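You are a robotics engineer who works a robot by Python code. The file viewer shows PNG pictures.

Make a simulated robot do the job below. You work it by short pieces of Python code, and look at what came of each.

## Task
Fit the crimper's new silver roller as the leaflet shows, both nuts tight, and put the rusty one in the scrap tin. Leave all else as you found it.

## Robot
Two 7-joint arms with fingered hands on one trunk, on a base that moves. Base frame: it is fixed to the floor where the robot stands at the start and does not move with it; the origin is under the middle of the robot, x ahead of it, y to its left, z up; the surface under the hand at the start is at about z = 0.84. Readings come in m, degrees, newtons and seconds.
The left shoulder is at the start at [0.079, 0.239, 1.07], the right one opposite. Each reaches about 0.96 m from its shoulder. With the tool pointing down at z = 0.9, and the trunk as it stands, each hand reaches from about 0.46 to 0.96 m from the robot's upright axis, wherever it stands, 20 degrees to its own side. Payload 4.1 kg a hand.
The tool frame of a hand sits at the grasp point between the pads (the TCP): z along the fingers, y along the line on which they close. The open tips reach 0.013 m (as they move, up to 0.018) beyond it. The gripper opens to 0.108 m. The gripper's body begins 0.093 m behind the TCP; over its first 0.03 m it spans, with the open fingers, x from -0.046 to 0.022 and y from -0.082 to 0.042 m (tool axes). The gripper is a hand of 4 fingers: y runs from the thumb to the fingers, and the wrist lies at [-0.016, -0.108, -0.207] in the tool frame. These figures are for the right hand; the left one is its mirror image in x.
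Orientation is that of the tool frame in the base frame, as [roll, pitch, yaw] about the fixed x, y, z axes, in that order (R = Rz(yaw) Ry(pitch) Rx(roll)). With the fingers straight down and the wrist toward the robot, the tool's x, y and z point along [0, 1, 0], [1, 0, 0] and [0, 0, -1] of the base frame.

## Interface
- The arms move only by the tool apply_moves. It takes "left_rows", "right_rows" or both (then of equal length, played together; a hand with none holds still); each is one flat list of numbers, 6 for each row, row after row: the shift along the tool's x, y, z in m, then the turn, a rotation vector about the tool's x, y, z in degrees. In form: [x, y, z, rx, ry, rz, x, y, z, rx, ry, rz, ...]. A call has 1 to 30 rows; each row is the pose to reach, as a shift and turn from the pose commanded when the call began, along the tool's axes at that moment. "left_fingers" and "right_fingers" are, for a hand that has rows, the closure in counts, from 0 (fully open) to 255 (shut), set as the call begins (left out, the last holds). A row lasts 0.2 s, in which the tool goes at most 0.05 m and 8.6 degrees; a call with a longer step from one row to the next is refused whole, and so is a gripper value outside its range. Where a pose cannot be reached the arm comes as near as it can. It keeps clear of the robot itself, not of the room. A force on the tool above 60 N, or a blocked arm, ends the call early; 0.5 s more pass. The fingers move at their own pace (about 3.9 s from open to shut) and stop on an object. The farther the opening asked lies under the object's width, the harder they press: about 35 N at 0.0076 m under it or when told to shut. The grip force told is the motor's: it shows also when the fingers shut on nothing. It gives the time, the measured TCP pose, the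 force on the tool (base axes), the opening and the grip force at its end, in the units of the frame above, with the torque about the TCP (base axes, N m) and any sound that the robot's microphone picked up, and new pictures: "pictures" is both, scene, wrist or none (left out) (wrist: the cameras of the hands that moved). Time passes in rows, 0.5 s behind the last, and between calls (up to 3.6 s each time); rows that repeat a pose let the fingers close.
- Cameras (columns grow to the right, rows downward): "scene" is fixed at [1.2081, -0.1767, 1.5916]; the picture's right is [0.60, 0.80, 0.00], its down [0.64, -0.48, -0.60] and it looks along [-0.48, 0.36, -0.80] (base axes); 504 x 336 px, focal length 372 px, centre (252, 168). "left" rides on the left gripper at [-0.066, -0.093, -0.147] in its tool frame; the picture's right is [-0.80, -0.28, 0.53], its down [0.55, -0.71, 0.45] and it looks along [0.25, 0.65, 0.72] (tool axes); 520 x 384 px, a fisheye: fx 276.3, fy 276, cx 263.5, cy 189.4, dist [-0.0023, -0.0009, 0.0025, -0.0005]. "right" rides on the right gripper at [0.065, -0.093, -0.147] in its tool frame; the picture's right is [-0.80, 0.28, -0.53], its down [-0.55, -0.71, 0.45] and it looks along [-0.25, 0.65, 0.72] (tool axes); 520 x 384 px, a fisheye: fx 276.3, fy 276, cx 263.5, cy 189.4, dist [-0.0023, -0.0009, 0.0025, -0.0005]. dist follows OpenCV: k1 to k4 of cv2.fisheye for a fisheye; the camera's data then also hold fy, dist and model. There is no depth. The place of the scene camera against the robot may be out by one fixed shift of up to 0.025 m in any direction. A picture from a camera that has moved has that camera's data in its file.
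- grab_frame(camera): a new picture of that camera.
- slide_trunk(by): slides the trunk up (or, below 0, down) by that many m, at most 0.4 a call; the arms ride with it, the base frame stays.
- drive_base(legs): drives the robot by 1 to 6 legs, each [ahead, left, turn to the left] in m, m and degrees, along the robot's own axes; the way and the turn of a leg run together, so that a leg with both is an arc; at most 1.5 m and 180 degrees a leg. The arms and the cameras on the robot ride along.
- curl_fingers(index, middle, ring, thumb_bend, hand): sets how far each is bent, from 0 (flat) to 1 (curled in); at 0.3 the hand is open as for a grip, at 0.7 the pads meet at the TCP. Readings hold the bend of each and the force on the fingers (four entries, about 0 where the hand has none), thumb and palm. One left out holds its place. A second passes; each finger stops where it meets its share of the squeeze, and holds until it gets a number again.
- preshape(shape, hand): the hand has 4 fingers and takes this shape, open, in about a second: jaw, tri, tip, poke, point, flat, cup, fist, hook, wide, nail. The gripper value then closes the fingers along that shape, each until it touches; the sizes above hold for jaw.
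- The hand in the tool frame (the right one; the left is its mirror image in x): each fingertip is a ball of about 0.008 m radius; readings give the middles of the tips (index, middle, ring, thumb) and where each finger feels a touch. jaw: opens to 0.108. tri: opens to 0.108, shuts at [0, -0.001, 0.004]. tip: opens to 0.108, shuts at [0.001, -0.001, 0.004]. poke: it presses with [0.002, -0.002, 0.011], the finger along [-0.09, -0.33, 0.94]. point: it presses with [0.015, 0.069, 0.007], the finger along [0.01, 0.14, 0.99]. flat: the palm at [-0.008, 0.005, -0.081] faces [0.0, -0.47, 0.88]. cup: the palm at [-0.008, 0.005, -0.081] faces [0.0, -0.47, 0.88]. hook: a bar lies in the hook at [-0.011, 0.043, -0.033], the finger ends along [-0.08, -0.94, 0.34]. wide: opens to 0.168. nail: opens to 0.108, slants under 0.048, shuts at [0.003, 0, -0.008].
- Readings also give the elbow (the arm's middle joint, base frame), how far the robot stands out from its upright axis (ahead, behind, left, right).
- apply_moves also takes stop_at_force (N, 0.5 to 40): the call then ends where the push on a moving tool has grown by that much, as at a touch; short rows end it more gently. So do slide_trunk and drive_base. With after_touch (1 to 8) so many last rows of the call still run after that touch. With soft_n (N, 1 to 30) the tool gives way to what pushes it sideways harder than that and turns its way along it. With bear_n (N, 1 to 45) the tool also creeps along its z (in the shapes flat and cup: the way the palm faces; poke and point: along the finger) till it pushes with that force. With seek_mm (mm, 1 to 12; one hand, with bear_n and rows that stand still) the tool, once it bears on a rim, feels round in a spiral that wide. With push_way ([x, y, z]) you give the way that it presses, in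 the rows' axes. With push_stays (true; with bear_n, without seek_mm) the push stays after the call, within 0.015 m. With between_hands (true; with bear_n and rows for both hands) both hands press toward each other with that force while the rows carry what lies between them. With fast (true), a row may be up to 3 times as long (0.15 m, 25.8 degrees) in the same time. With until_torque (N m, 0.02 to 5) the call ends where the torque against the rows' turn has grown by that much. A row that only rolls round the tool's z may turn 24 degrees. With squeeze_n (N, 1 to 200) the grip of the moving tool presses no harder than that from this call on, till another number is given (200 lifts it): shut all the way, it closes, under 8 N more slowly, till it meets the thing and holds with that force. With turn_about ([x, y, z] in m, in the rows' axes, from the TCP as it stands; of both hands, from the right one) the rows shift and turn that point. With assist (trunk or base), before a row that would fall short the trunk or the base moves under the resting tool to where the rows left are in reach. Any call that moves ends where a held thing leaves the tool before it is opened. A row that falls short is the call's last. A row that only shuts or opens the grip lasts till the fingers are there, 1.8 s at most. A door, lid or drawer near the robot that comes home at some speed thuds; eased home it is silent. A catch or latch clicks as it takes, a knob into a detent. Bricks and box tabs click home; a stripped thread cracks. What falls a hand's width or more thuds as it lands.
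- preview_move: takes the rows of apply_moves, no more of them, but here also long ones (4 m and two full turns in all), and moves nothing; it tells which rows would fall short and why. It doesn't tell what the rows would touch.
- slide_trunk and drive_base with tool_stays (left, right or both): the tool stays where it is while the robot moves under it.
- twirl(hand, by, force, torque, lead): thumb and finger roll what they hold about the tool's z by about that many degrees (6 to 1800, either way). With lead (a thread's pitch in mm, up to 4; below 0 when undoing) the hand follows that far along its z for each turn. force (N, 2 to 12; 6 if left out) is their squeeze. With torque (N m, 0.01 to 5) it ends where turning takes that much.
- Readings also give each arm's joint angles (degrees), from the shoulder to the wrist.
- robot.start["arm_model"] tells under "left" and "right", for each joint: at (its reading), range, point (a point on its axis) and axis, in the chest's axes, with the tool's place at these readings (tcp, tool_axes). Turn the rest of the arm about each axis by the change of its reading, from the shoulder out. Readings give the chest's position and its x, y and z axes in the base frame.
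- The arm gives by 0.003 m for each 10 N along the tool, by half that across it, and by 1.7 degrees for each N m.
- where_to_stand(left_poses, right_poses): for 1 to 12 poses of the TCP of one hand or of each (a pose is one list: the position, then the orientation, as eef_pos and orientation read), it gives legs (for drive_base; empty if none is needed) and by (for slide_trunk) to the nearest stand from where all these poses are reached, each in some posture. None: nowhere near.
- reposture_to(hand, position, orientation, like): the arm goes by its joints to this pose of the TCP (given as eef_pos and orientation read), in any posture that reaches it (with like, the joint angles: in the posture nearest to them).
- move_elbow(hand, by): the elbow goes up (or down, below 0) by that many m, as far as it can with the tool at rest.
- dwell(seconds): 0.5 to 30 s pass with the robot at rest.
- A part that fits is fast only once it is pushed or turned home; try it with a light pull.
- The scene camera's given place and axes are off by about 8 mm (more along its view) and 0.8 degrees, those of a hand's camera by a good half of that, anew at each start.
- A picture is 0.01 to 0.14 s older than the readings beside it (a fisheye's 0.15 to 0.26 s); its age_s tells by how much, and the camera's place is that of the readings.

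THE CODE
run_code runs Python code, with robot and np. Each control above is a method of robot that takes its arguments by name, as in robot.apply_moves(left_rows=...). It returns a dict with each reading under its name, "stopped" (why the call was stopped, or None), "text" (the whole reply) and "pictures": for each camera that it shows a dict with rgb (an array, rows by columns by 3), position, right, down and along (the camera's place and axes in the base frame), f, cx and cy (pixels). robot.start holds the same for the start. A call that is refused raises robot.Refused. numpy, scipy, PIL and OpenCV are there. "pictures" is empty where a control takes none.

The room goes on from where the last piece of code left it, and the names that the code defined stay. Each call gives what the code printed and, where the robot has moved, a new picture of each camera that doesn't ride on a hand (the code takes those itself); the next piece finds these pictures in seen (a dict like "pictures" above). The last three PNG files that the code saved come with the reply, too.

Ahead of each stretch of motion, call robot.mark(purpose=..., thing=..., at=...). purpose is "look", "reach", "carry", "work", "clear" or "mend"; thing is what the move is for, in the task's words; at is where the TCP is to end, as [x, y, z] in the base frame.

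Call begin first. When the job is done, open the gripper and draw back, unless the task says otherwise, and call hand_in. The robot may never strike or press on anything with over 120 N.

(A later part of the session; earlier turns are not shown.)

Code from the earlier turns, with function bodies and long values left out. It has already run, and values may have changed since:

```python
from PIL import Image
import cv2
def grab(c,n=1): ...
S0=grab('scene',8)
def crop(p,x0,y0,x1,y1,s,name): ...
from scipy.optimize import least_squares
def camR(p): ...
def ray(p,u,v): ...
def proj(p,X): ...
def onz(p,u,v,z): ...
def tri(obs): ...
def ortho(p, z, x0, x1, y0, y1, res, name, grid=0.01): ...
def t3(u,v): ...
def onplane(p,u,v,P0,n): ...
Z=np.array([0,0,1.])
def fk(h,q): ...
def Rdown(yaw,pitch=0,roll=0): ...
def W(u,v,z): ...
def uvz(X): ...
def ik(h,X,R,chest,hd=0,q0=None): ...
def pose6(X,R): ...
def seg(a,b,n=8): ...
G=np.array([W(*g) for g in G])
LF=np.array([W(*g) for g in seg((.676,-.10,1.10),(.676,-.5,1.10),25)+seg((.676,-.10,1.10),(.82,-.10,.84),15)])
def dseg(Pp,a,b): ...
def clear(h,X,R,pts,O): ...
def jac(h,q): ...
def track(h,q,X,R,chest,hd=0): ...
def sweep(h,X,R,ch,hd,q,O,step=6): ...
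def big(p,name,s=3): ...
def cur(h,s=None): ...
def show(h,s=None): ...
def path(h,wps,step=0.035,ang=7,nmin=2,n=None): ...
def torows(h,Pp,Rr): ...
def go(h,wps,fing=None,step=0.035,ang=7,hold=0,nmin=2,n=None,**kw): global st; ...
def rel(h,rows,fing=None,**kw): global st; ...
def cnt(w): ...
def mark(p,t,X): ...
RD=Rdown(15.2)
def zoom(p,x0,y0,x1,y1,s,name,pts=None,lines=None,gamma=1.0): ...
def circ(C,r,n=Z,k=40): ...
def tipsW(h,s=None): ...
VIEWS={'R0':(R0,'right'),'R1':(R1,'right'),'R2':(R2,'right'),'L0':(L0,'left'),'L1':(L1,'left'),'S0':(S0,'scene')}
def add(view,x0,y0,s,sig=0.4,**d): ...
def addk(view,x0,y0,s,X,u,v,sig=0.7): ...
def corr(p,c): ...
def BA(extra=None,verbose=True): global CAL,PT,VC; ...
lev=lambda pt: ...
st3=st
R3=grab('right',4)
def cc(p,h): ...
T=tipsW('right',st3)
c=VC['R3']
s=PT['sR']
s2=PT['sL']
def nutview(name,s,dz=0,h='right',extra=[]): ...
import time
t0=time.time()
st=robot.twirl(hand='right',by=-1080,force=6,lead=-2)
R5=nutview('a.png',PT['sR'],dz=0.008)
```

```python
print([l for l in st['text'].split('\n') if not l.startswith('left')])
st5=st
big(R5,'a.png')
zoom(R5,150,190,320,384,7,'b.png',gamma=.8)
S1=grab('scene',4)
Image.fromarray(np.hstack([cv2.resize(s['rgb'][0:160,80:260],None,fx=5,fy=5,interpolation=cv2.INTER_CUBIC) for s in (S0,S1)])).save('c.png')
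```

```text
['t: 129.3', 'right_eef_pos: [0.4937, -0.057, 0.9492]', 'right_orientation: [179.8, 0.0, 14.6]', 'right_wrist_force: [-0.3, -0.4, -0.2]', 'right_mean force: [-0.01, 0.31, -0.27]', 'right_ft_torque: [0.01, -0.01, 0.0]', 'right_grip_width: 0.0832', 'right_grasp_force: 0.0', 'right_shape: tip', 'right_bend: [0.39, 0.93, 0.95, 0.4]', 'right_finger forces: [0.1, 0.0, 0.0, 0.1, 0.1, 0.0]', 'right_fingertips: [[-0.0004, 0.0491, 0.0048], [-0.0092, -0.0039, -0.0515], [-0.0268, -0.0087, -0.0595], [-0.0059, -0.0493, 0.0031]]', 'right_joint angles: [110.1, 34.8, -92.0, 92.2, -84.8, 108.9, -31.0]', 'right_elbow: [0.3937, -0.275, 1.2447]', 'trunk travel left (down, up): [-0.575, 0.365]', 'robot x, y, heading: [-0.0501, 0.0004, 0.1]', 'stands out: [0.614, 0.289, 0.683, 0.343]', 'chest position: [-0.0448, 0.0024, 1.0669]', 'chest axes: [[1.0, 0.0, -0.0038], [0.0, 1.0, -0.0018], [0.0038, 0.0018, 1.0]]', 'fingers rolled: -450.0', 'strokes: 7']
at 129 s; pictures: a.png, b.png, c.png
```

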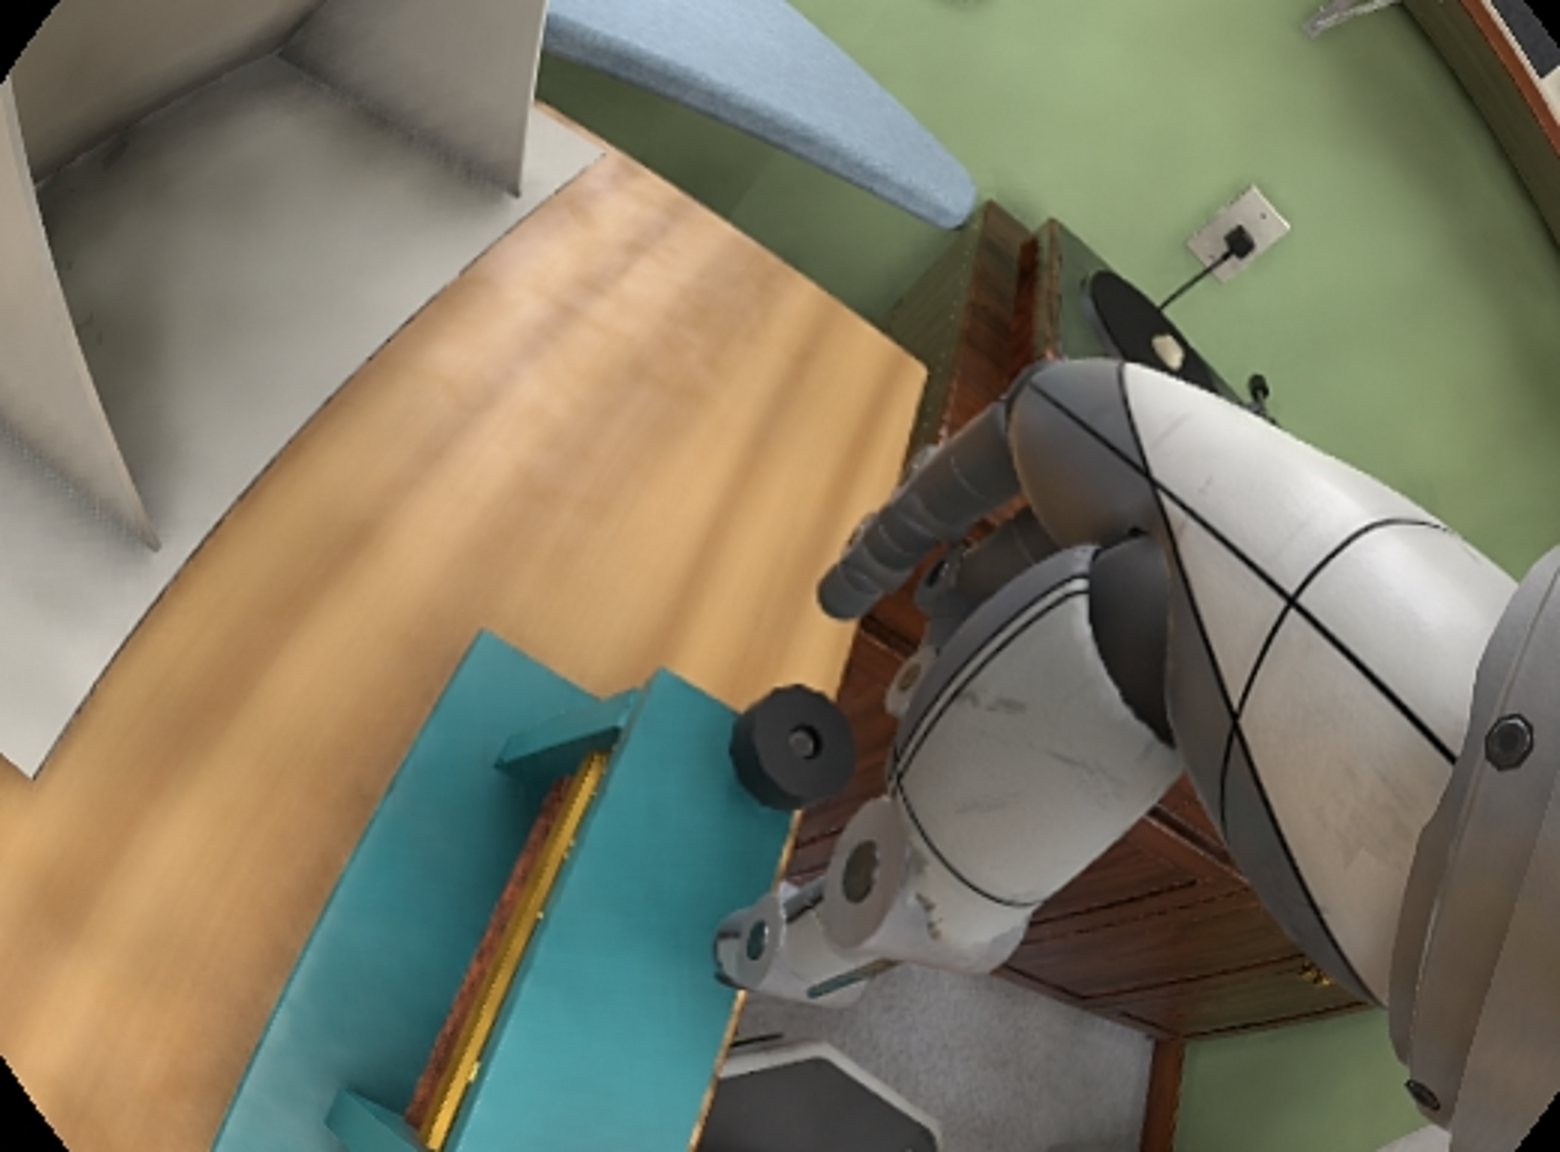

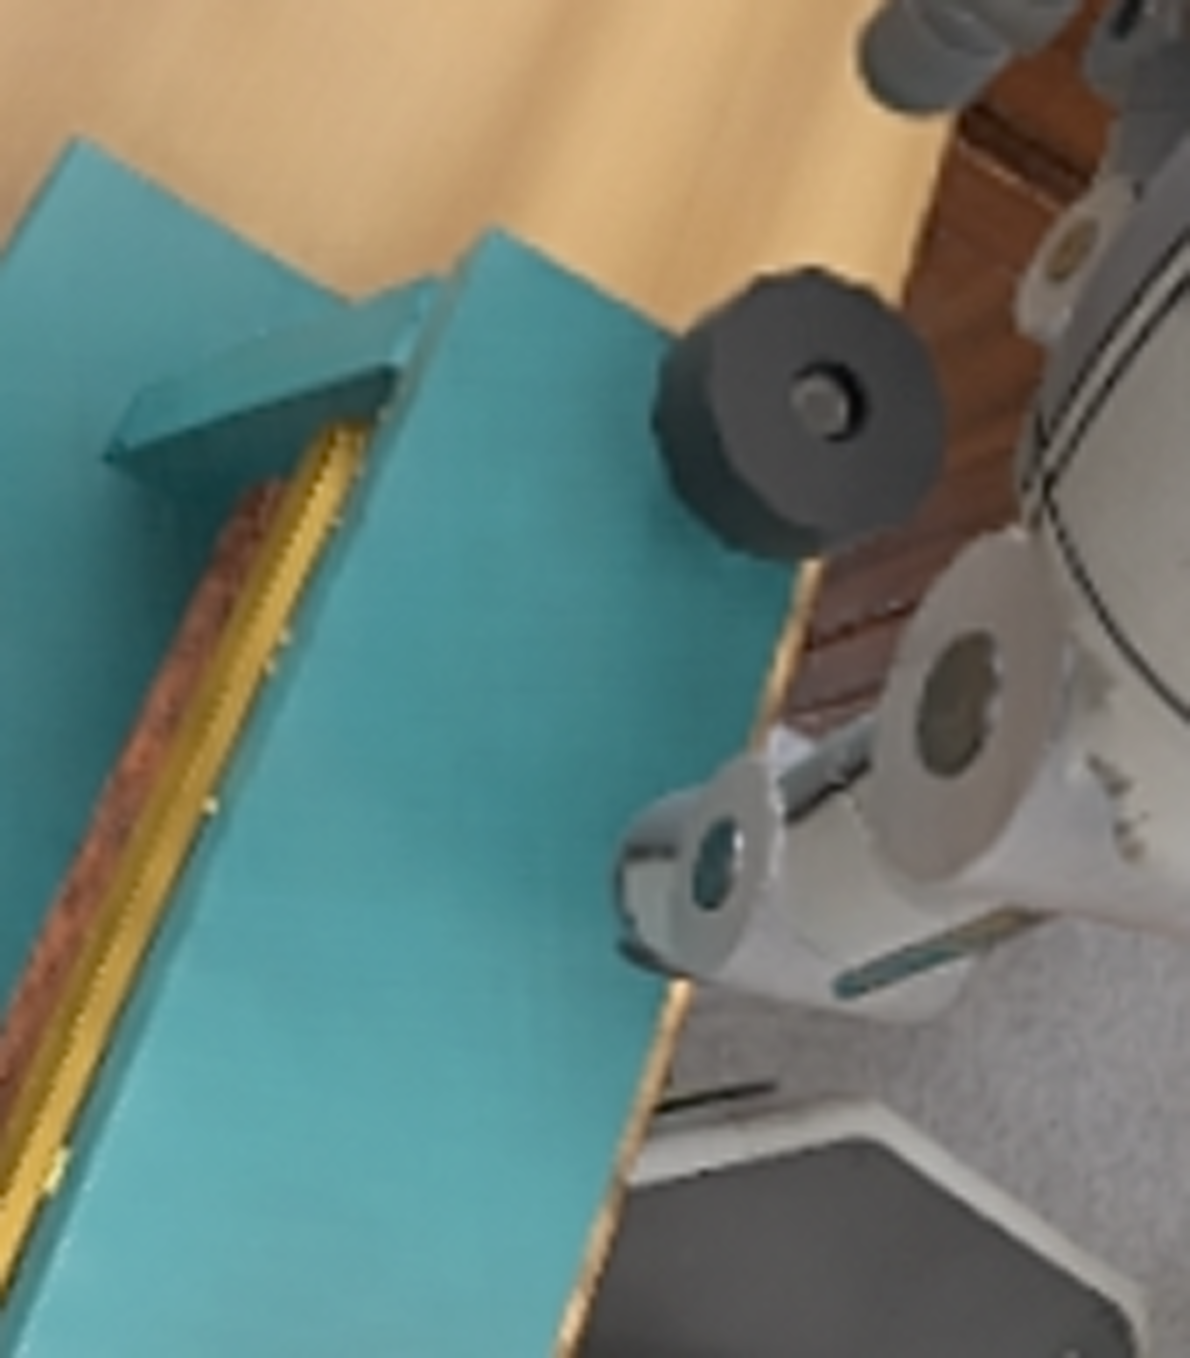

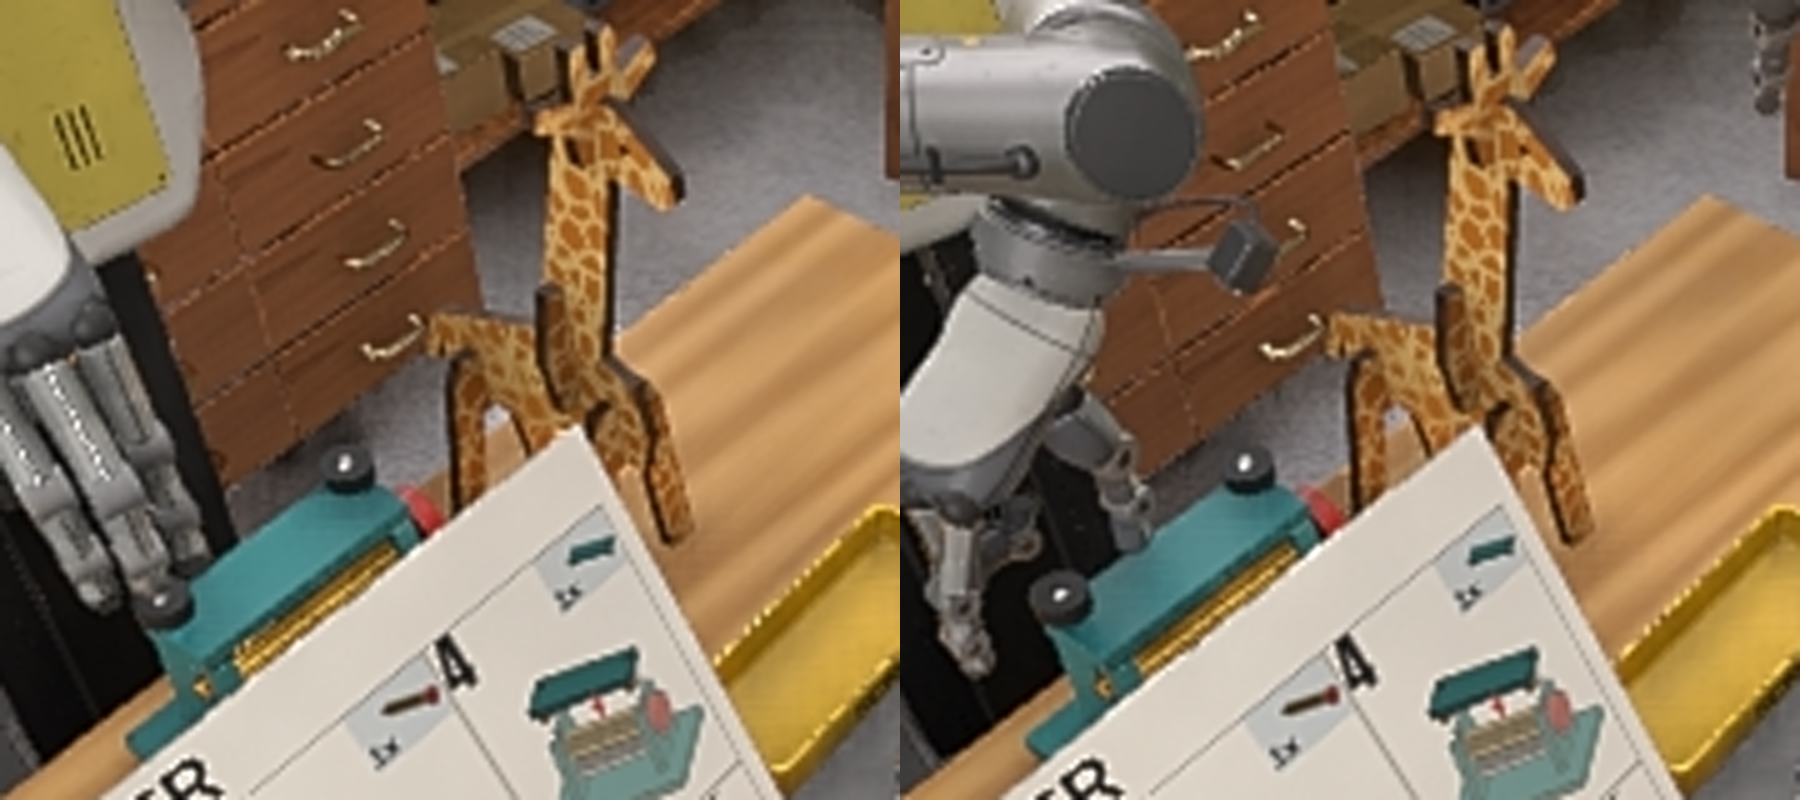

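```python
from scipy import ndimage as ndi
def shift(a,b,x0,y0,x1,y1):
    A=ndi.gaussian_filter(a['rgb'].astype(float),(0.7,0.7,0)); B=ndi.gaussian_filter(b['rgb'].astype(float),(0.7,0.7,0))
    yy,xx=np.mgrid[y0:y1,x0:x1]
    def f(d): return np.concatenate([(ndi.map_coordinates(B[...,k],[yy+d[1],xx+d[0]],order=3)*(1+d[2])-A[y0:y1,x0:x1,k]).ravel() for k in range(3)])
    return least_squares(f,[0.01,0.01,0],diff_step=None,loss='soft_l1',f_scale=5).x
print('nutL',shift(S0,S1,142,87,158,100),'baseC',shift(S0,S1,102,138,114,150),'axle',shift(S0,S1,115,130,126,141),'giraffe',shift(S0,S1,185,10,215,50))
VIEWS['R5']=(R5,'right')
add('R5',0,0,3,0.6,SC=(34,779),G1=(158,549),TC=(927,369)); add('R0',0,0,3,0.9,G1=(511,632),TC=(1013,1133)); add('R1',0,0,3,0.9,G1=(552,561),TC=(1026,1057)); add('R2',0,0,3,0.9,G1=(743,492))
T=tipsW('right',st5); addk('R5',200,170,8,T[0],652,222,0.7); addk('R5',150,190,7,T[3],700,888,1.0)
BA(lev)
c=VC['R5']
for n,(u,v) in dict(B=(78,135),brR=(497,227),sR=(820,405)).items(): print(n,uvz(onz(c,150+(u+.5)/7-.5,190+(v+.5)/7-.5,PT[n][2])),uvz(PT[n]))
```

```text
nutL [ 0.0149 -0.0633 -0.0522] baseC [-0.1363  0.0769  0.0348] axle [-0.0356 -0.2945  0.015 ] giraffe [ 0.0063  0.011  -0.0052]
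rms 0.7826703310532912
right [-1.5487 -1.0615 -2.8719] [ 0.1157 -0.2332  0.3442]
left [-0.4348  5.815   2.091 ] [-0.2349 -0.2882 -0.2518]
scene [ 2.5842 -4.5064  7.4098] [0.1899 0.1131 0.2104]
A [ 0.5361 -0.0301  0.8499] [1.  0.9 1.9]
B [ 0.5365 -0.2186  0.8498] [1.1 0.7 2. ]
C [ 0.4283 -0.2192  0.8499] [0.8 0.8 1.9]
D [ 0.4269 -0.0311  0.8499] [0.8 0.9 1.9]
G1 [ 0.6432 -0.1788  0.8428] [2.1 0.9 3.4]
MFL [0.8071 0.1636 0.8438] [2.1 1.3 1.8]
MFR [ 0.8157 -0.0537  0.8438] [2.  1.1 1.8]
MNL [0.6381 0.1578 0.8437] [1.5 1.1 1.8]
MNR [ 0.6469 -0.0605  0.8437] [1.4 1.  1.8]
SC [ 0.632  -0.0956  0.8406] [1.3 0.8 2.2]
TC [ 0.4026 -0.5285  0.8412] [1.5 5.7 4.4]
TL [ 0.6773 -0.0951  1.1015] [2.1 1.1 1.3]
brL [ 0.4939 -0.0557  0.9307] [0.8 0.7 1.3]
brR [ 0.4942 -0.1936  0.9308] [0.8 0.5 1.3]
g1 [0.5452 0.0026 0.8395] [1.5 1.6 3.1]
g2 [0.4432 0.0021 0.8397] [1.  1.8 4.1]
pL [ 0.4421 -0.0709  0.852 ] [1.  1.  3.3]
pR [ 0.4419 -0.19    0.8516] [1.3 0.9 3.7]
rL [0.7743 0.1231 0.8607] [2.  1.2 1.9]
rR [ 0.7794 -0.0164  0.8606] [1.9 1.1 1.9]
sL [ 0.4611 -0.0644  0.9462] [0.7 0.7 1.2]
sR [ 0.4616 -0.1851  0.9462] [0.7 0.5 1.2]
  big R3 [ 0.5194 -0.0501  0.942 ] [-0.7596  1.6212]
  big R5 [ 0.5057 -0.1046  0.9446] [-1.6386 -0.2475]
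B [ 0.5356 -0.2195  0.8498] [ 0.5365 -0.2186  0.8498]
brR [ 0.4926 -0.1945  0.9308] [ 0.4942 -0.1936  0.9308]
sR [ 0.4588 -0.1865  0.9462] [ 0.4616 -0.1851  0.9462]
at 129 s; pictures: none, as the robot has not moved
```

```python
add('R5',150,190,7,0.5,B=(78,135),brR=(497,227),sR=(818,406))
BA(lev,verbose=False)
for n in ['A','B','C','D','sL','sR','brL','brR']: print(n,uvz(PT[n]))
X,R=cur('right'); ch=np.array(st['chest position'])
q=np.array(st['right_joint angles'])
for yaw in range(-75,125,15):
    q,pts=track('right',q,X,Rdown(yaw),ch); print(yaw,q.round(0),uvz(pts[3]).round(2),clear('right',X,Rdown(yaw),pts,G).min().round(3),clear('right',X,Rdown(yaw),pts,LF).min().round(3))
XL=PT['sL']; q,e,pts=ik('right',XL,Rdown(-30),ch,q0=np.array(st['right_joint angles']))
for yaw in range(-30,155,15):
    q,pts=track('right',q,XL,Rdown(yaw),ch); print('L',yaw,q.round(0),uvz(pts[3]).round(2),clear('right',XL,Rdown(yaw),pts,G).min().round(3),clear('right',XL,Rdown(yaw),pts,LF).min().round(3))
print(robot.preview_move(right_rows=[x for k in range(1,10) for x in [0,0,0,0,0,-20*k]])['text'])
c=VC['R5']; s=PT['sR']
zoom(c,200,170,320,310,8,'a.png',pts=[s],lines=[circ(s+Z*(0.002),.0136)],gamma=.7)
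```

```text
rms 0.7972192238850269
right [-1.6369 -0.956  -3.3955] [ 0.1619 -0.2223  0.3166]
left [-0.5009  5.9062  1.5181] [-0.2045 -0.2508 -0.2807]
scene [ 2.5943 -5.0819  7.9616] [0.2566 0.0553 0.2509]
  big R3 [ 0.5194 -0.0501  0.942 ] [-0.7296  1.6303]
  big R5 [ 0.5057 -0.1046  0.9446] [-1.6195 -0.1666]
A [ 0.5351 -0.0301  0.8516]
B [ 0.5357 -0.2181  0.8516]
C [ 0.4278 -0.2186  0.8517]
D [ 0.4263 -0.0312  0.8516]
sL [ 0.4602 -0.0645  0.9481]
sR [ 0.4607 -0.1844  0.9482]
brL [ 0.493  -0.0557  0.9324]
brR [ 0.4933 -0.1931  0.9325]
-75 [110.  34. -92.  92. -85. 109. -32.] [ 0.31 -0.37  1.24] 0.075 0.124
-60 [110.  37. -91.  98. -91. 104. -42.] [ 0.3  -0.38  1.25] 0.075 0.152
-45 [110.  40. -90. 104. -97.  99. -53.] [ 0.29 -0.4   1.25] 0.089 0.181
-30 [ 110.   44.  -89.  109. -101.   92.  -64.] [ 0.27 -0.42  1.26] 0.112 0.177
-15 [ 109.   49.  -88.  113. -105.   85.  -77.] [ 0.26 -0.45  1.25] 0.136 0.169
0 [ 107.   53.  -86.  115. -107.   76.  -91.] [ 0.24 -0.47  1.25] 0.165 0.164
15 [ 104.   57.  -85.  116. -106.   66. -107.] [ 0.22 -0.5   1.24] 0.175 0.159
30 [ 101.   61.  -85.  114. -101.   57. -127.] [ 0.21 -0.51  1.22] 0.17 0.157
45 [  98.   63.  -84.  111.  -91.   49. -151.] [ 0.2  -0.53  1.21] 0.165 0.157
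60 [  93.   63.  -82.  107.  -78.   47. -177.] [ 0.2  -0.54  1.18] 0.159 0.159
75 [  89.   61.  -79.  103.  -67.   51. -201.] [ 0.2  -0.54  1.16] 0.153 0.163
90 [  85.   58.  -76.   97.  -59.   58. -221.] [ 0.22 -0.53  1.14] 0.148 0.168
105 [  84.   55.  -73.   92.  -54.   67. -237.] [ 0.24 -0.52  1.12] 0.144 0.155
120 [  84.   51.  -73.   86.  -51.   77. -252.] [ 0.26 -0.5   1.12] 0.142 0.13
L -30 [ 126.   26. -101.   99.  -87.   82.  -56.] [ 0.29 -0.28  1.32] 0.043 0.178
L -15 [ 125.   30. -100.  104.  -93.   75.  -66.] [ 0.28 -0.3   1.32] 0.047 0.171
L 0 [123.  34. -99. 108. -98.  68. -77.] [ 0.28 -0.33  1.32] 0.052 0.166
L 15 [ 121.   39.  -98.  110. -101.   60.  -91.] [ 0.27 -0.36  1.31] 0.057 0.162
L 30 [ 118.   43.  -97.  111. -100.   52. -108.] [ 0.27 -0.39  1.29] 0.056 0.161
L 45 [ 114.   46.  -96.  109.  -94.   44. -130.] [ 0.26 -0.42  1.28] 0.051 0.162
L 60 [ 108.   48.  -94.  106.  -83.   39. -157.] [ 0.26 -0.44  1.25] 0.045 0.166
L 75 [ 102.   48.  -89.  102.  -70.   41. -185.] [ 0.27 -0.46  1.21] 0.039 0.172
L 90 [  96.   46.  -84.   98.  -61.   48. -208.] [ 0.28 -0.46  1.17] 0.034 0.169
L 105 [  92.   43.  -80.   92.  -55.   57. -227.] [ 0.29 -0.45  1.15] 0.029 0.156
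L 120 [  90.   39.  -78.   86.  -51.   68. -243.] [ 0.31 -0.43  1.13] 0.025 0.131
L 135 [  90.   35.  -77.   80.  -48.   78. -257.] [ 0.32 -0.41  1.12] 0.024 0.108
L 150 [  91.   30.  -77.   74.  -47.   88. -270.] [ 0.33 -0.38  1.12] 0.024 0.089
right hand would fall short: row 7, 8, 9 (row 7: joint 7 at its end (1 is at the shoulder); short by 0.0 m and 6.0 degrees; another posture of the arm reaches the last pose; with assist the robot looks for a place from which the rows are in reach)
right fingertips at the last pose, as now bent (base frame): [[0.481, -0.009, 0.945], [0.503, -0.058, 1.001], [0.521, -0.058, 1.01], [0.511, -0.103, 0.947]]
at 129 s; pictures: scene, a.png
```

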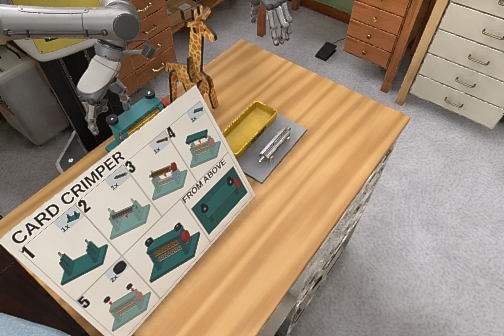

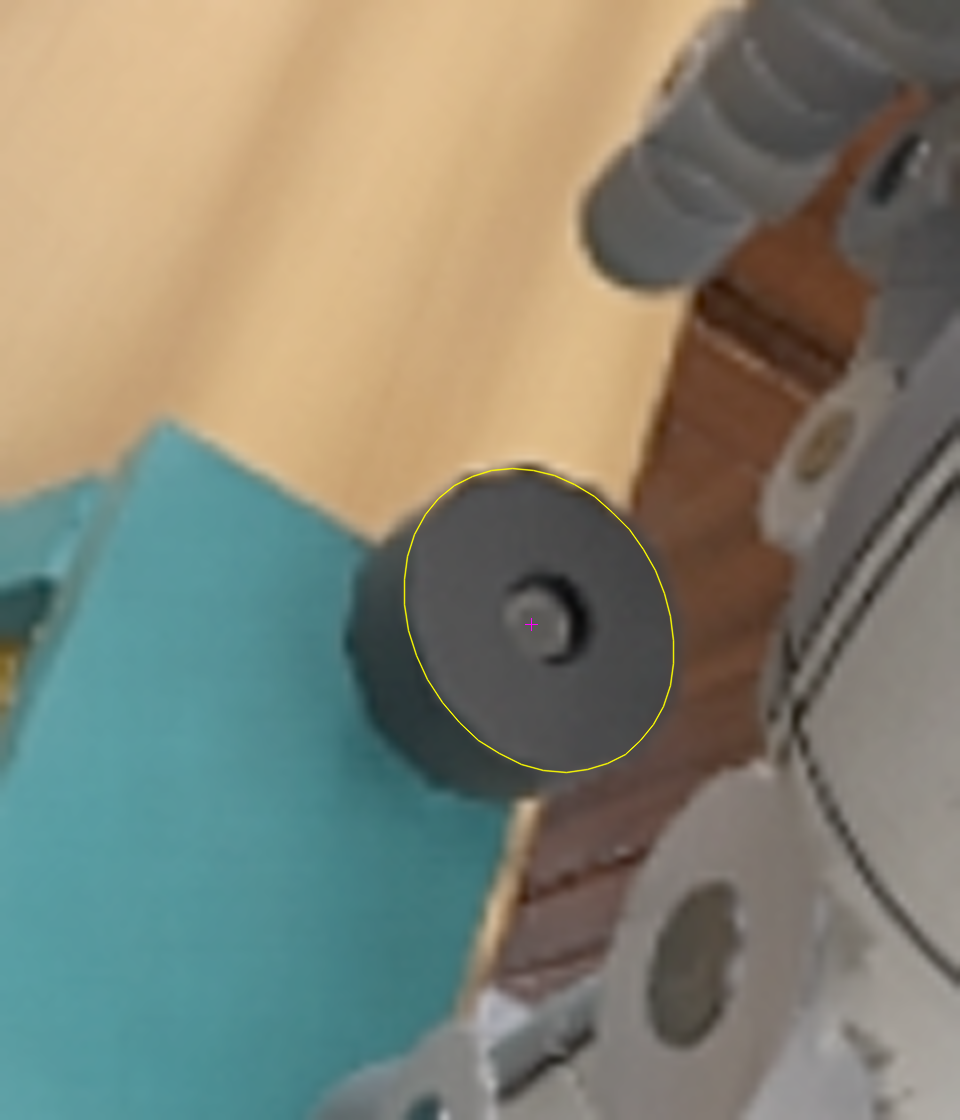

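```python
rel('right',[[0]*6],fing=255,squeeze_n=8)
print(st['text'].split('right_eef_pos')[1])
R6=nutview('a.png',PT['sR'],dz=0.0035)
```

```text
t 132.8 right uvz [ 0.461  -0.1847  0.9502] ori [179.8, 0.0, 14.7] F [-0.3 -1.4 -0.4] T [0.0, -0.01, -0.01] w 0.0231 gf 8.6 ff [8.3, 0.0, 0.0, 0.0, 7.0, 0.1] stopped None
   tips [[0.0001, 0.0176, 0.0037], [-0.0096, -0.0033, -0.0567], [-0.0264, -0.0078, -0.0653], [-0.0004, -0.0214, 0.0031]] q [110.1, 34.8, -92.0, 92.2, -84.9, 108.9, -31.0] elbow [ 0.31 -0.37  1.24] chest [-0.0447, 0.0022, 1.0669]
   * left_mean force : [0.05, 0.06, 0.01]
   * right_mean force : [0.21, -0.56, 0.1]
   * right_touch : [[-0.0013, 0.0131, 0.0045], None, None, [-0.0004, -0.0141, 0.0032]]
   * right joints allow a turn about the tool's z of : [240.0, -130.0]
: [0.4933, -0.0574, 0.9502]
right_orientation: [179.8, 0.0, 14.7]
right_wrist_force: [0.1, -1.4, -0.4]
right_mean force: [0.21, -0.56, 0.1]
right_ft_torque: [0.0, -0.01, -0.01]
right_grip_width: 0.0231
right_grasp_force: 8.6
right_shape: tip
right_bend: [0.62, 0.96, 0.99, 0.61]
right_finger forces: [8.3, 0.0, 0.0, 0.0, 7.0, 0.1]
right_fingertips: [[0.0001, 0.0176, 0.0037], [-0.0096, -0.0033, -0.0567], [-0.0264, -0.0078, -0.0653], [-0.0004, -0.0214, 0.0031]]
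right_touch: [[-0.0013, 0.0131, 0.0045], -, -, [-0.0004, -0.0141, 0.0032]]
right_joint angles: [110.1, 34.8, -92.0, 92.2, -84.9, 108.9, -31.0]
right_elbow: [0.3937, -0.275, 1.2447]
right joints allow a turn about the tool's z of: [240.0, -130.0]
trunk travel left (down, up): [-0.575, 0.365]
robot x, y, heading: [-0.0501, 0.0004, 0.1]
stands out: [0.613, 0.289, 0.683, 0.342]
chest position: [-0.0447, 0.0022, 1.0669]
chest axes: [[1.0, -0.0001, -0.0039], [0.0001, 1.0, -0.0016], [0.0039, 0.0016, 1.0]]
at 133 s; pictures: scene, a.png
```

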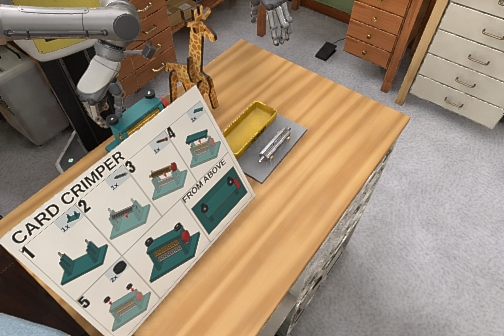

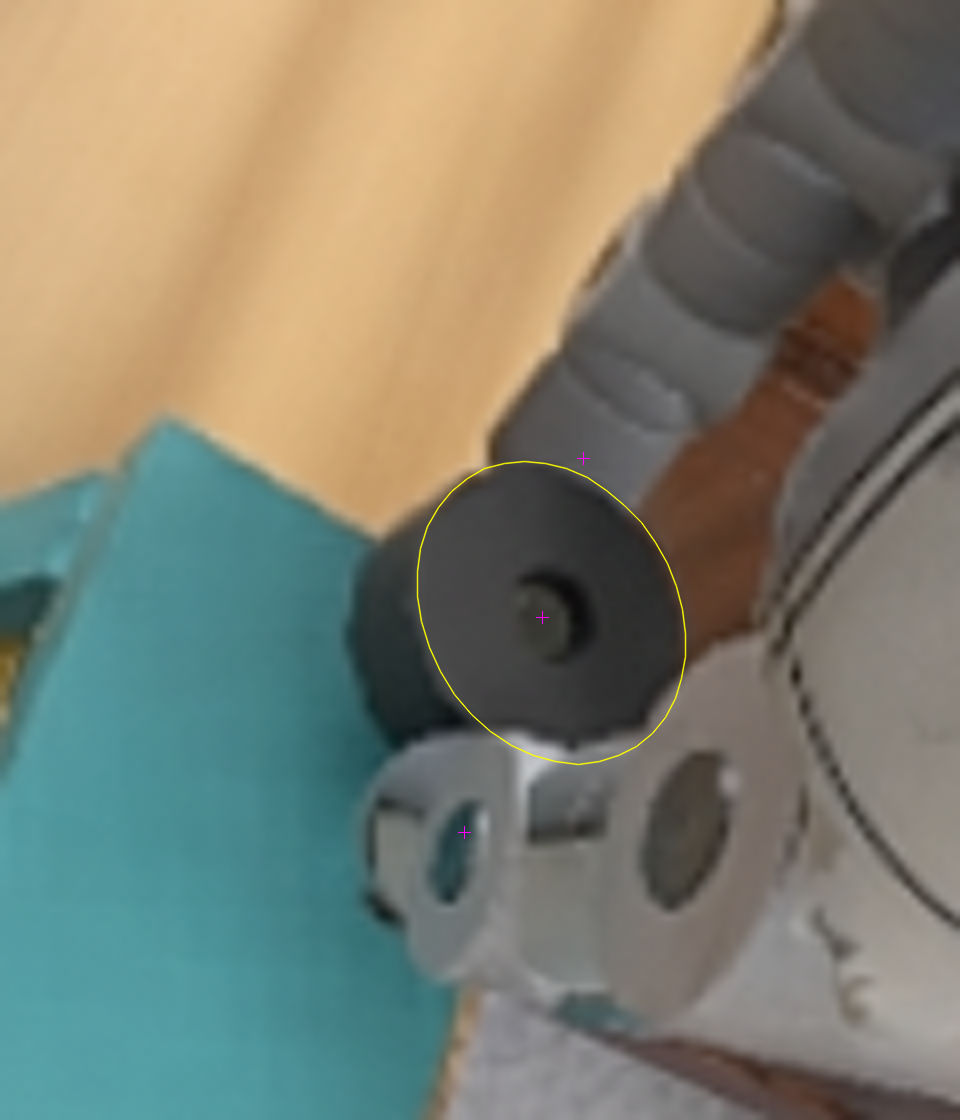

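```python
def brief(h,tag=''):
    X,R=cur(h); print(tag,'t',st['t'],uvz(X),'ori',st[h+'_orientation'],'F',uvz(st.get(h+'_mean force',st[h+'_wrist_force'])).round(1),'Tz',st[h+'_ft_torque'][2],'w',st[h+'_grip_width'],'ff',st[h+'_finger forces'][0],st[h+'_finger forces'][4],'touch',[t for t in (st.get(h+'_touch') or []) if t],st['stopped'] or '',[ (k,st[k]) for k in st if 'sound' in k or 'hear' in k])
def raw(h,rows,fing=None,tag='',**kw):
    global st
    a={h+'_rows':[float(x) for r in rows for x in (list(r)+[0]*6)[:6]]}
    if fing is not None: a[h+'_fingers']=int(fing)
    st=robot.apply_moves(**a,**kw); brief(h,tag); return st
def ease(n):
    t=np.linspace(0,1,n+1)[1:]; return 0.6*t+0.4*(3*t**2-2*t**3)
def roll(a,n,dz=0): return [[0,0,dz*e,0,0,a*e] for e in ease(n)]
try:
    raw('right',roll(-120,7,-0.0005),tag='turn')
except robot.Refused as e: print('REF',e)
R7=nutview('a.png',PT['sR'],dz=0.004)
```

```text
turn t 134.7 [ 0.461  -0.1837  0.9504] ori [-179.8, 0.4, 134.6] F [1.1 1.4 0.8] Tz -0.06 w 0.024 ff 7.5 5.5 touch [[-0.0015, 0.0139, 0.0044], [-0.0004, -0.0133, 0.0029]]  []
at 135 s; pictures: scene, a.png
```

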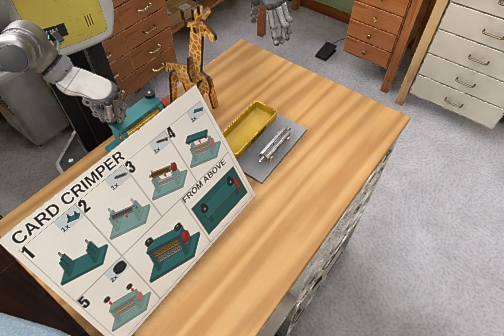

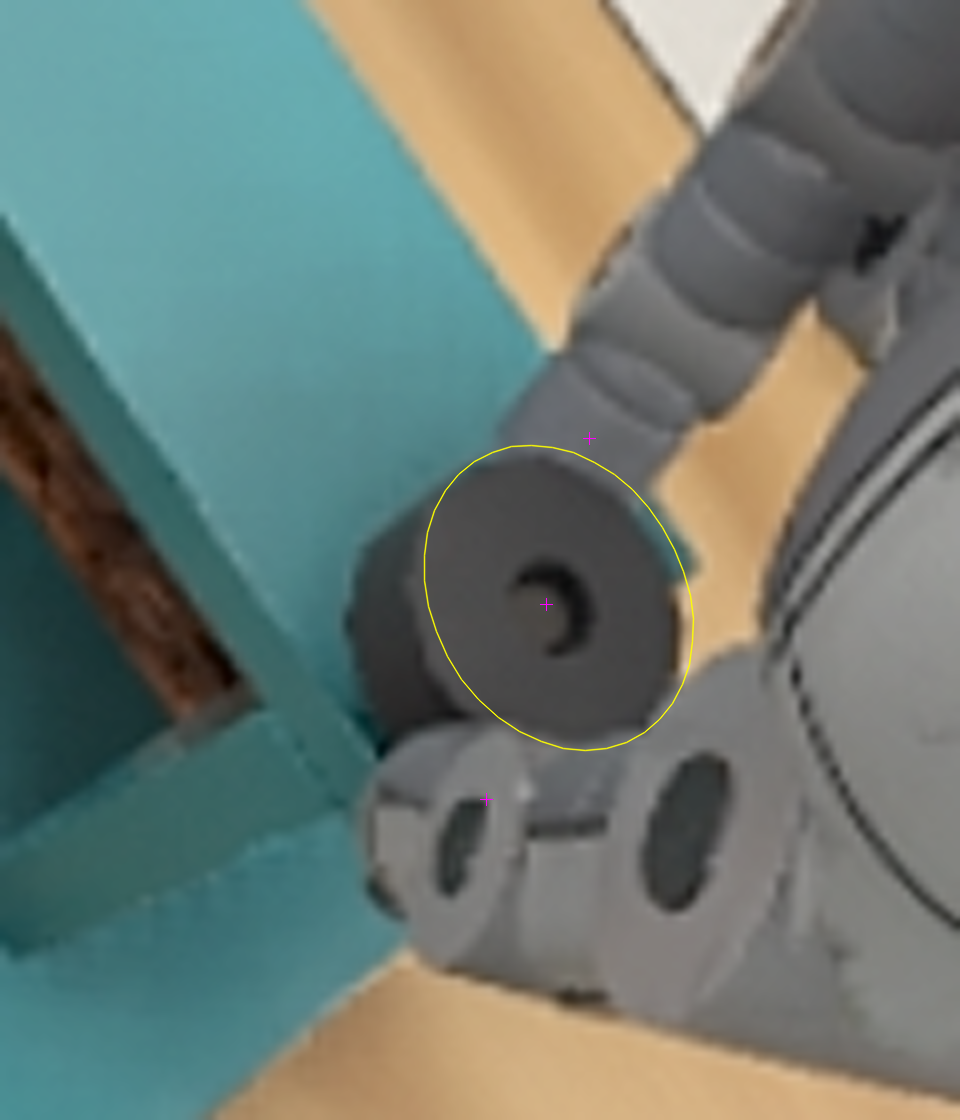

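```python
Z6=[0]*6
def undo(n,A=120,pull=0.0015,first_drop=None,pitch=0.0015,rows=7):
    for i in range(n):
        drop=pull if (i>0 or first_drop is None) else first_drop
        raw('right',[Z6]*2+roll(A,rows,drop),fing=cnt(0.038),tag='back')
        if st['stopped']: return 'stop'
        raw('right',[Z6]*4+roll(-A,rows,-(pitch*A/360+pull)),fing=255,squeeze_n=8,tag='turn')
        if st['stopped']: return 'stop'
        if st['right_wrist_force'][2]>-1.0: return 'free?'
print(undo(2,first_drop=0))
R7=nutview('a.png',PT['sR'],dz=0.005)
```

```text
back t 138.0 [ 0.4613 -0.1835  0.9506] ori [180.0, 0.2, 14.2] F [0.  0.5 0.7] Tz 0.0 w 0.0387 ff 0.1 0.0 touch []  []
turn t 141.6 [ 0.4621 -0.1844  0.9506] ori [-180.0, 0.3, 134.7] F [-0.1  0.9 -1.8] Tz -0.01 w 0.0216 ff 7.3 7.6 touch [[-0.0003, 0.0132, 0.0041], [-0.0003, -0.0138, 0.0032]]  []
back t 144.9 [ 0.4616 -0.1832  0.9502] ori [179.8, 0.3, 14.2] F [0.6 0.7 0.2] Tz 0.0 w 0.038 ff 0.0 0.1 touch []  []
turn t 148.4 [ 0.4613 -0.1836  0.9514] ori [179.8, 0.2, 135.0] F [0.7 0.8 0.2] Tz -0.04 w 0.0214 ff 6.7 6.4 touch [[-0.0008, 0.0128, 0.0046], [-0.0012, -0.0138, 0.0038]]  []
free?
at 148 s; pictures: scene, a.png
```

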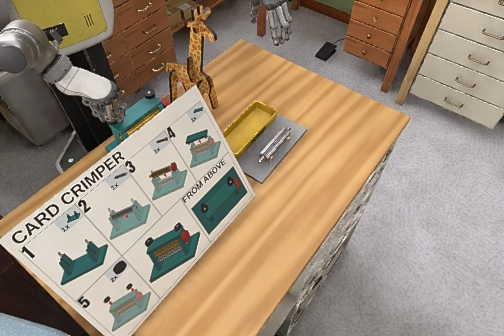

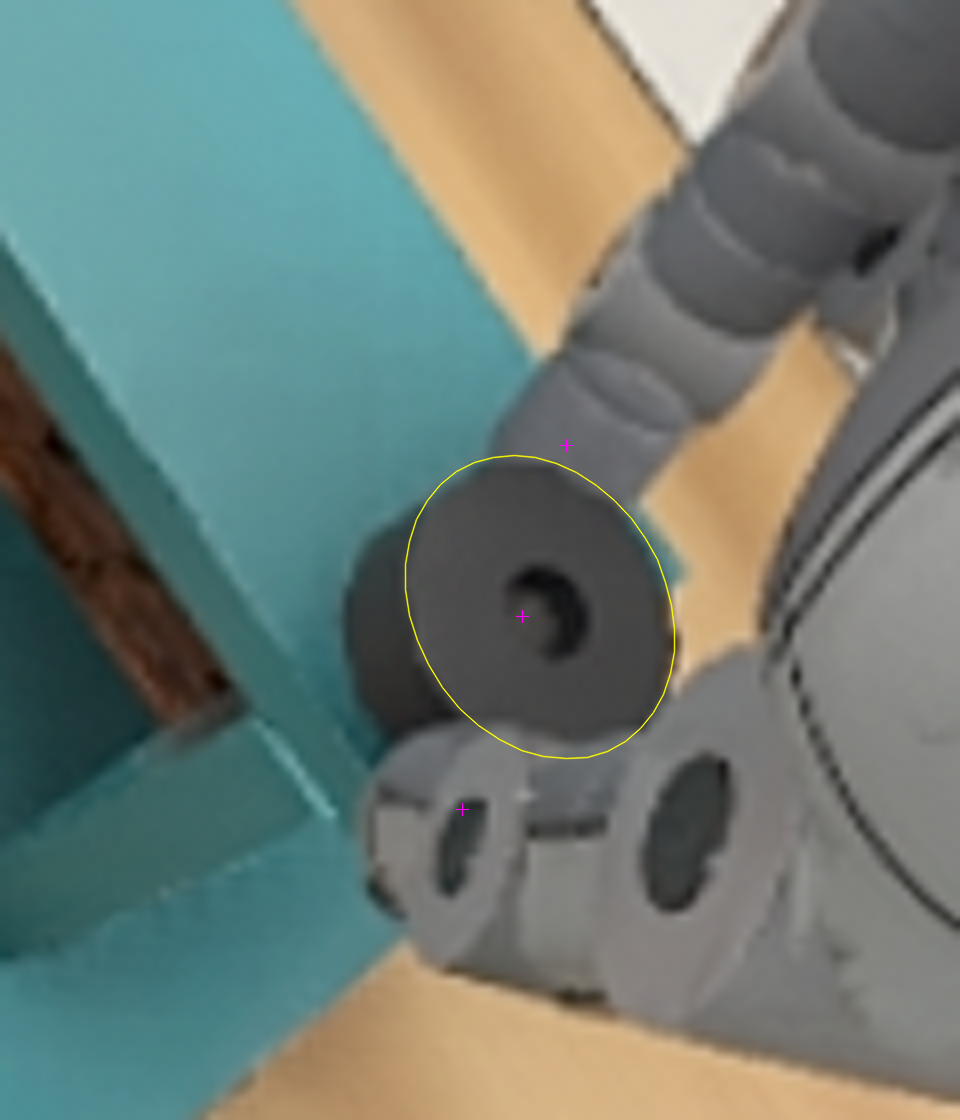

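```python
raw('right',[[0,0,-0.003]]*3,tag='pull')
R8=nutview('a.png',PT['sR'],dz=0.005)
```

```text
pull t 149.5 [ 0.4626 -0.1845  0.9533] ori [179.8, -0.2, 134.7] F [ 0.7  1.5 -7.4] Tz 0.0 w 0.0214 ff 7.2 5.7 touch [[0.0002, 0.0133, 0.0051], [-0.0011, -0.0144, 0.0028]]  []
at 150 s; pictures: scene, a.png
```

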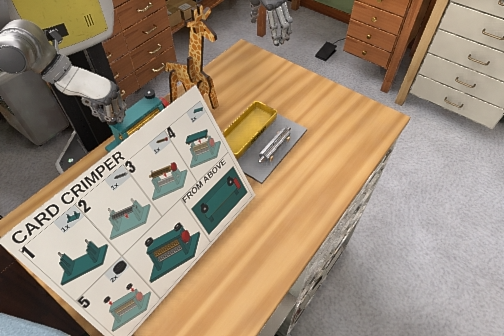

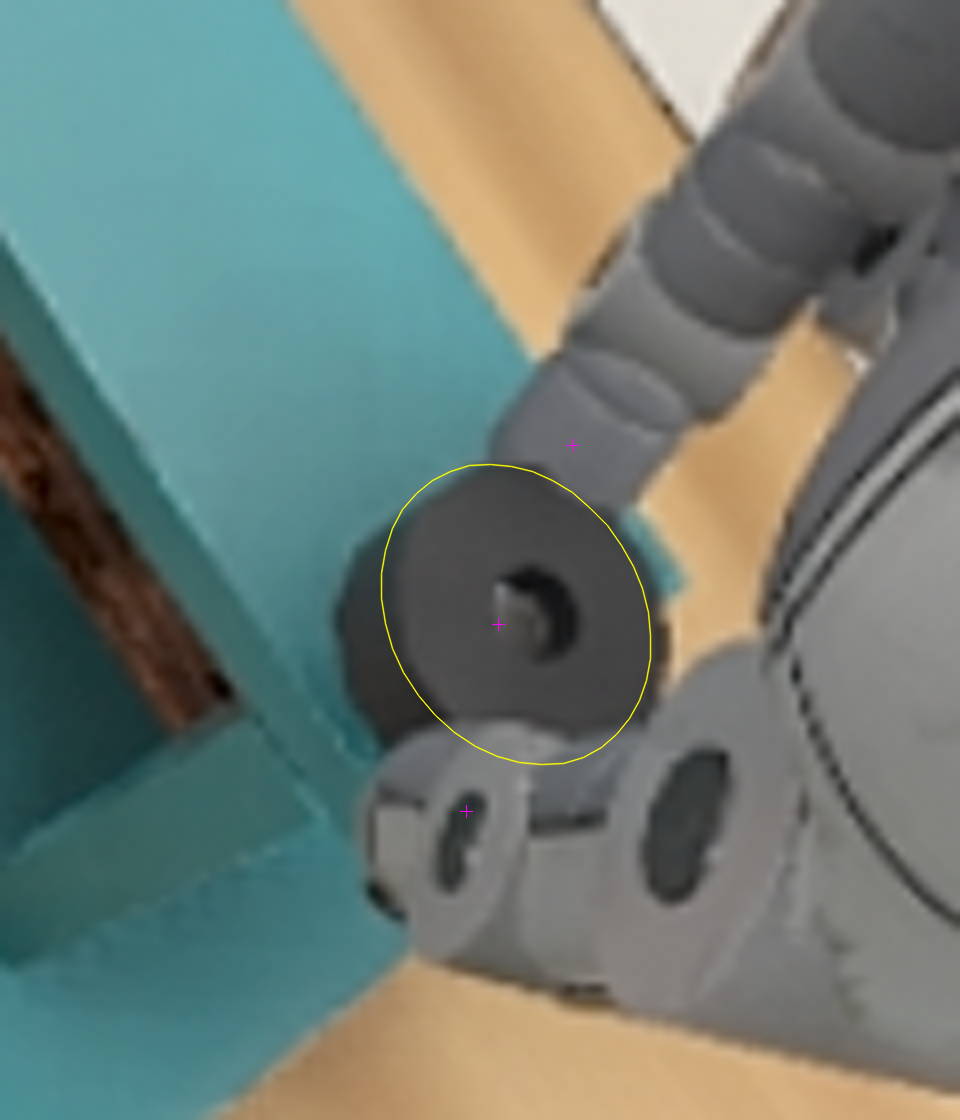

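```python
def undo(n,A=120,pull=0.002,first_drop=None,pitch=0.0015,rows=6):
    for i in range(n):
        drop=pull if (i>0 or first_drop is None) else first_drop
        raw('right',[[0,0,drop]]*2+[[0,0,drop,0,0,A*e] for e in ease(rows)],fing=cnt(0.038),tag='back')
        if st['stopped']: return 'stop'
        dz=-pitch*A/360
        raw('right',[Z6]*3+roll(-A,rows,dz)+[[0,0,dz-pull,0,0,-A]],fing=255,squeeze_n=8,tag='turn')
        if st['stopped']: return 'stop'
        if st['right_wrist_force'][2]>-1.3: return 'free?'
print(undo(3,first_drop=0.004))
R7=nutview('a.png',PT['sR'],dz=0.0065)
```

```text
back t 151.6 [ 0.4618 -0.184   0.9518] ori [-180.0, 0.2, 14.5] F [-0.2  0.5  0. ] Tz -0.03 w 0.0383 ff 0.1 0.0 touch []  []
turn t 154.9 [ 0.4615 -0.1841  0.9541] ori [-179.8, -0.1, 134.6] F [ 0.1  0.1 -0.3] Tz -0.02 w 0.0222 ff 7.8 8.1 touch [[0.0003, 0.0139, 0.0035], [-0.0011, -0.013, 0.0028]]  []
free?
at 155 s; pictures: scene, a.png
```

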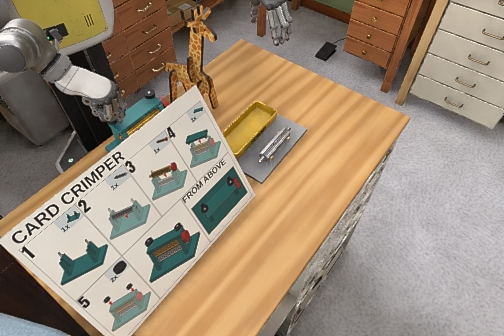

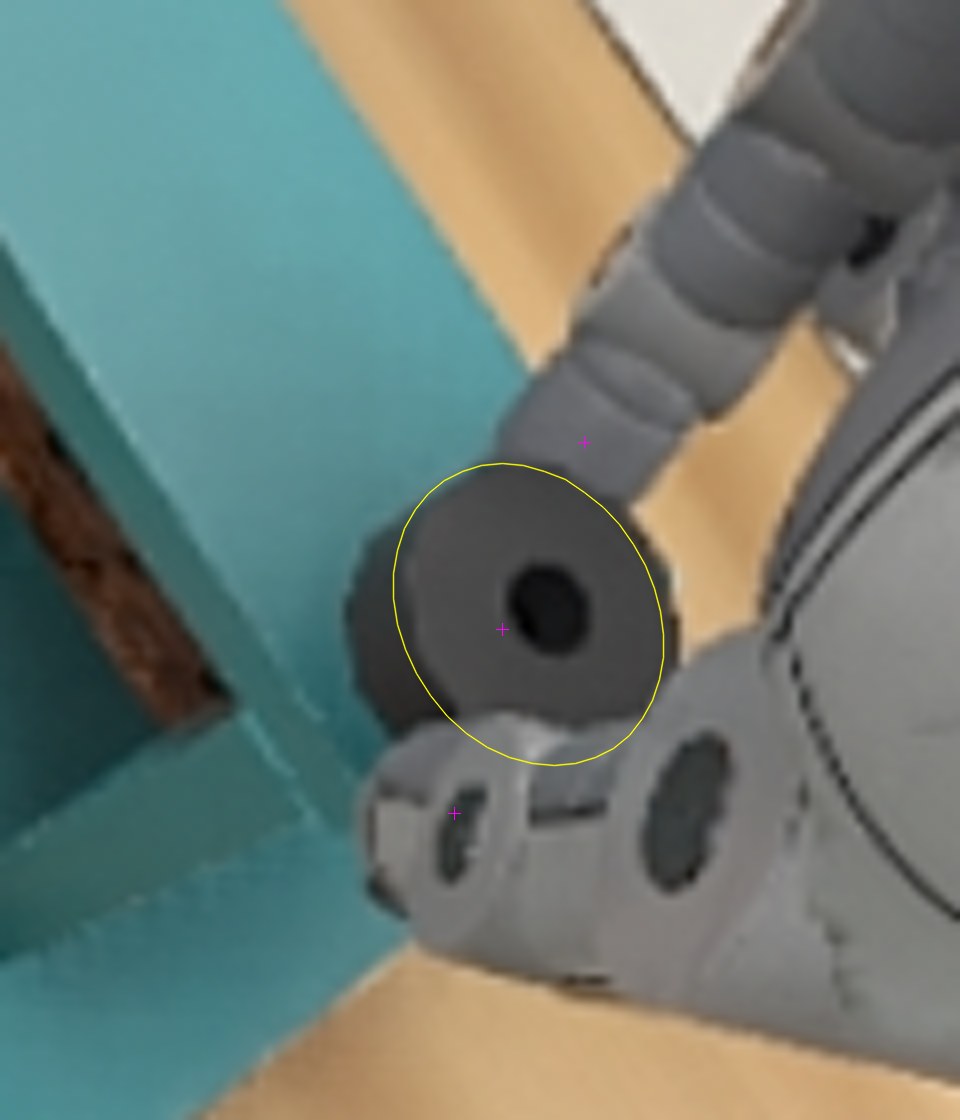

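```python
NR=W(.447,-.27,.855); NL=W(.447,-.32,.855)
mark('carry','right nut',NR)
st_offR=st
raw('right',[[0,0,-0.005*k] for k in range(1,6)],stop_at_force=6,tag='lift')
R9=grab('right',3); st9=st
zoom(cc(R9,'right'),180,180,320,320,8,'a.png',pts=[PT['sR'],PT['sR']-Z*.0157],gamma=.7)
```

```text
lift t 156.4 [ 0.4603 -0.1843  0.9798] ori [-179.8, -0.1, 134.6] F [ 0.5  0.1 -0.1] Tz -0.01 w 0.0222 ff 7.8 7.8 touch [[-0.0004, 0.0143, 0.0041], [-0.0006, -0.0131, 0.0033]]  []
at 156 s; pictures: scene, a.png
```

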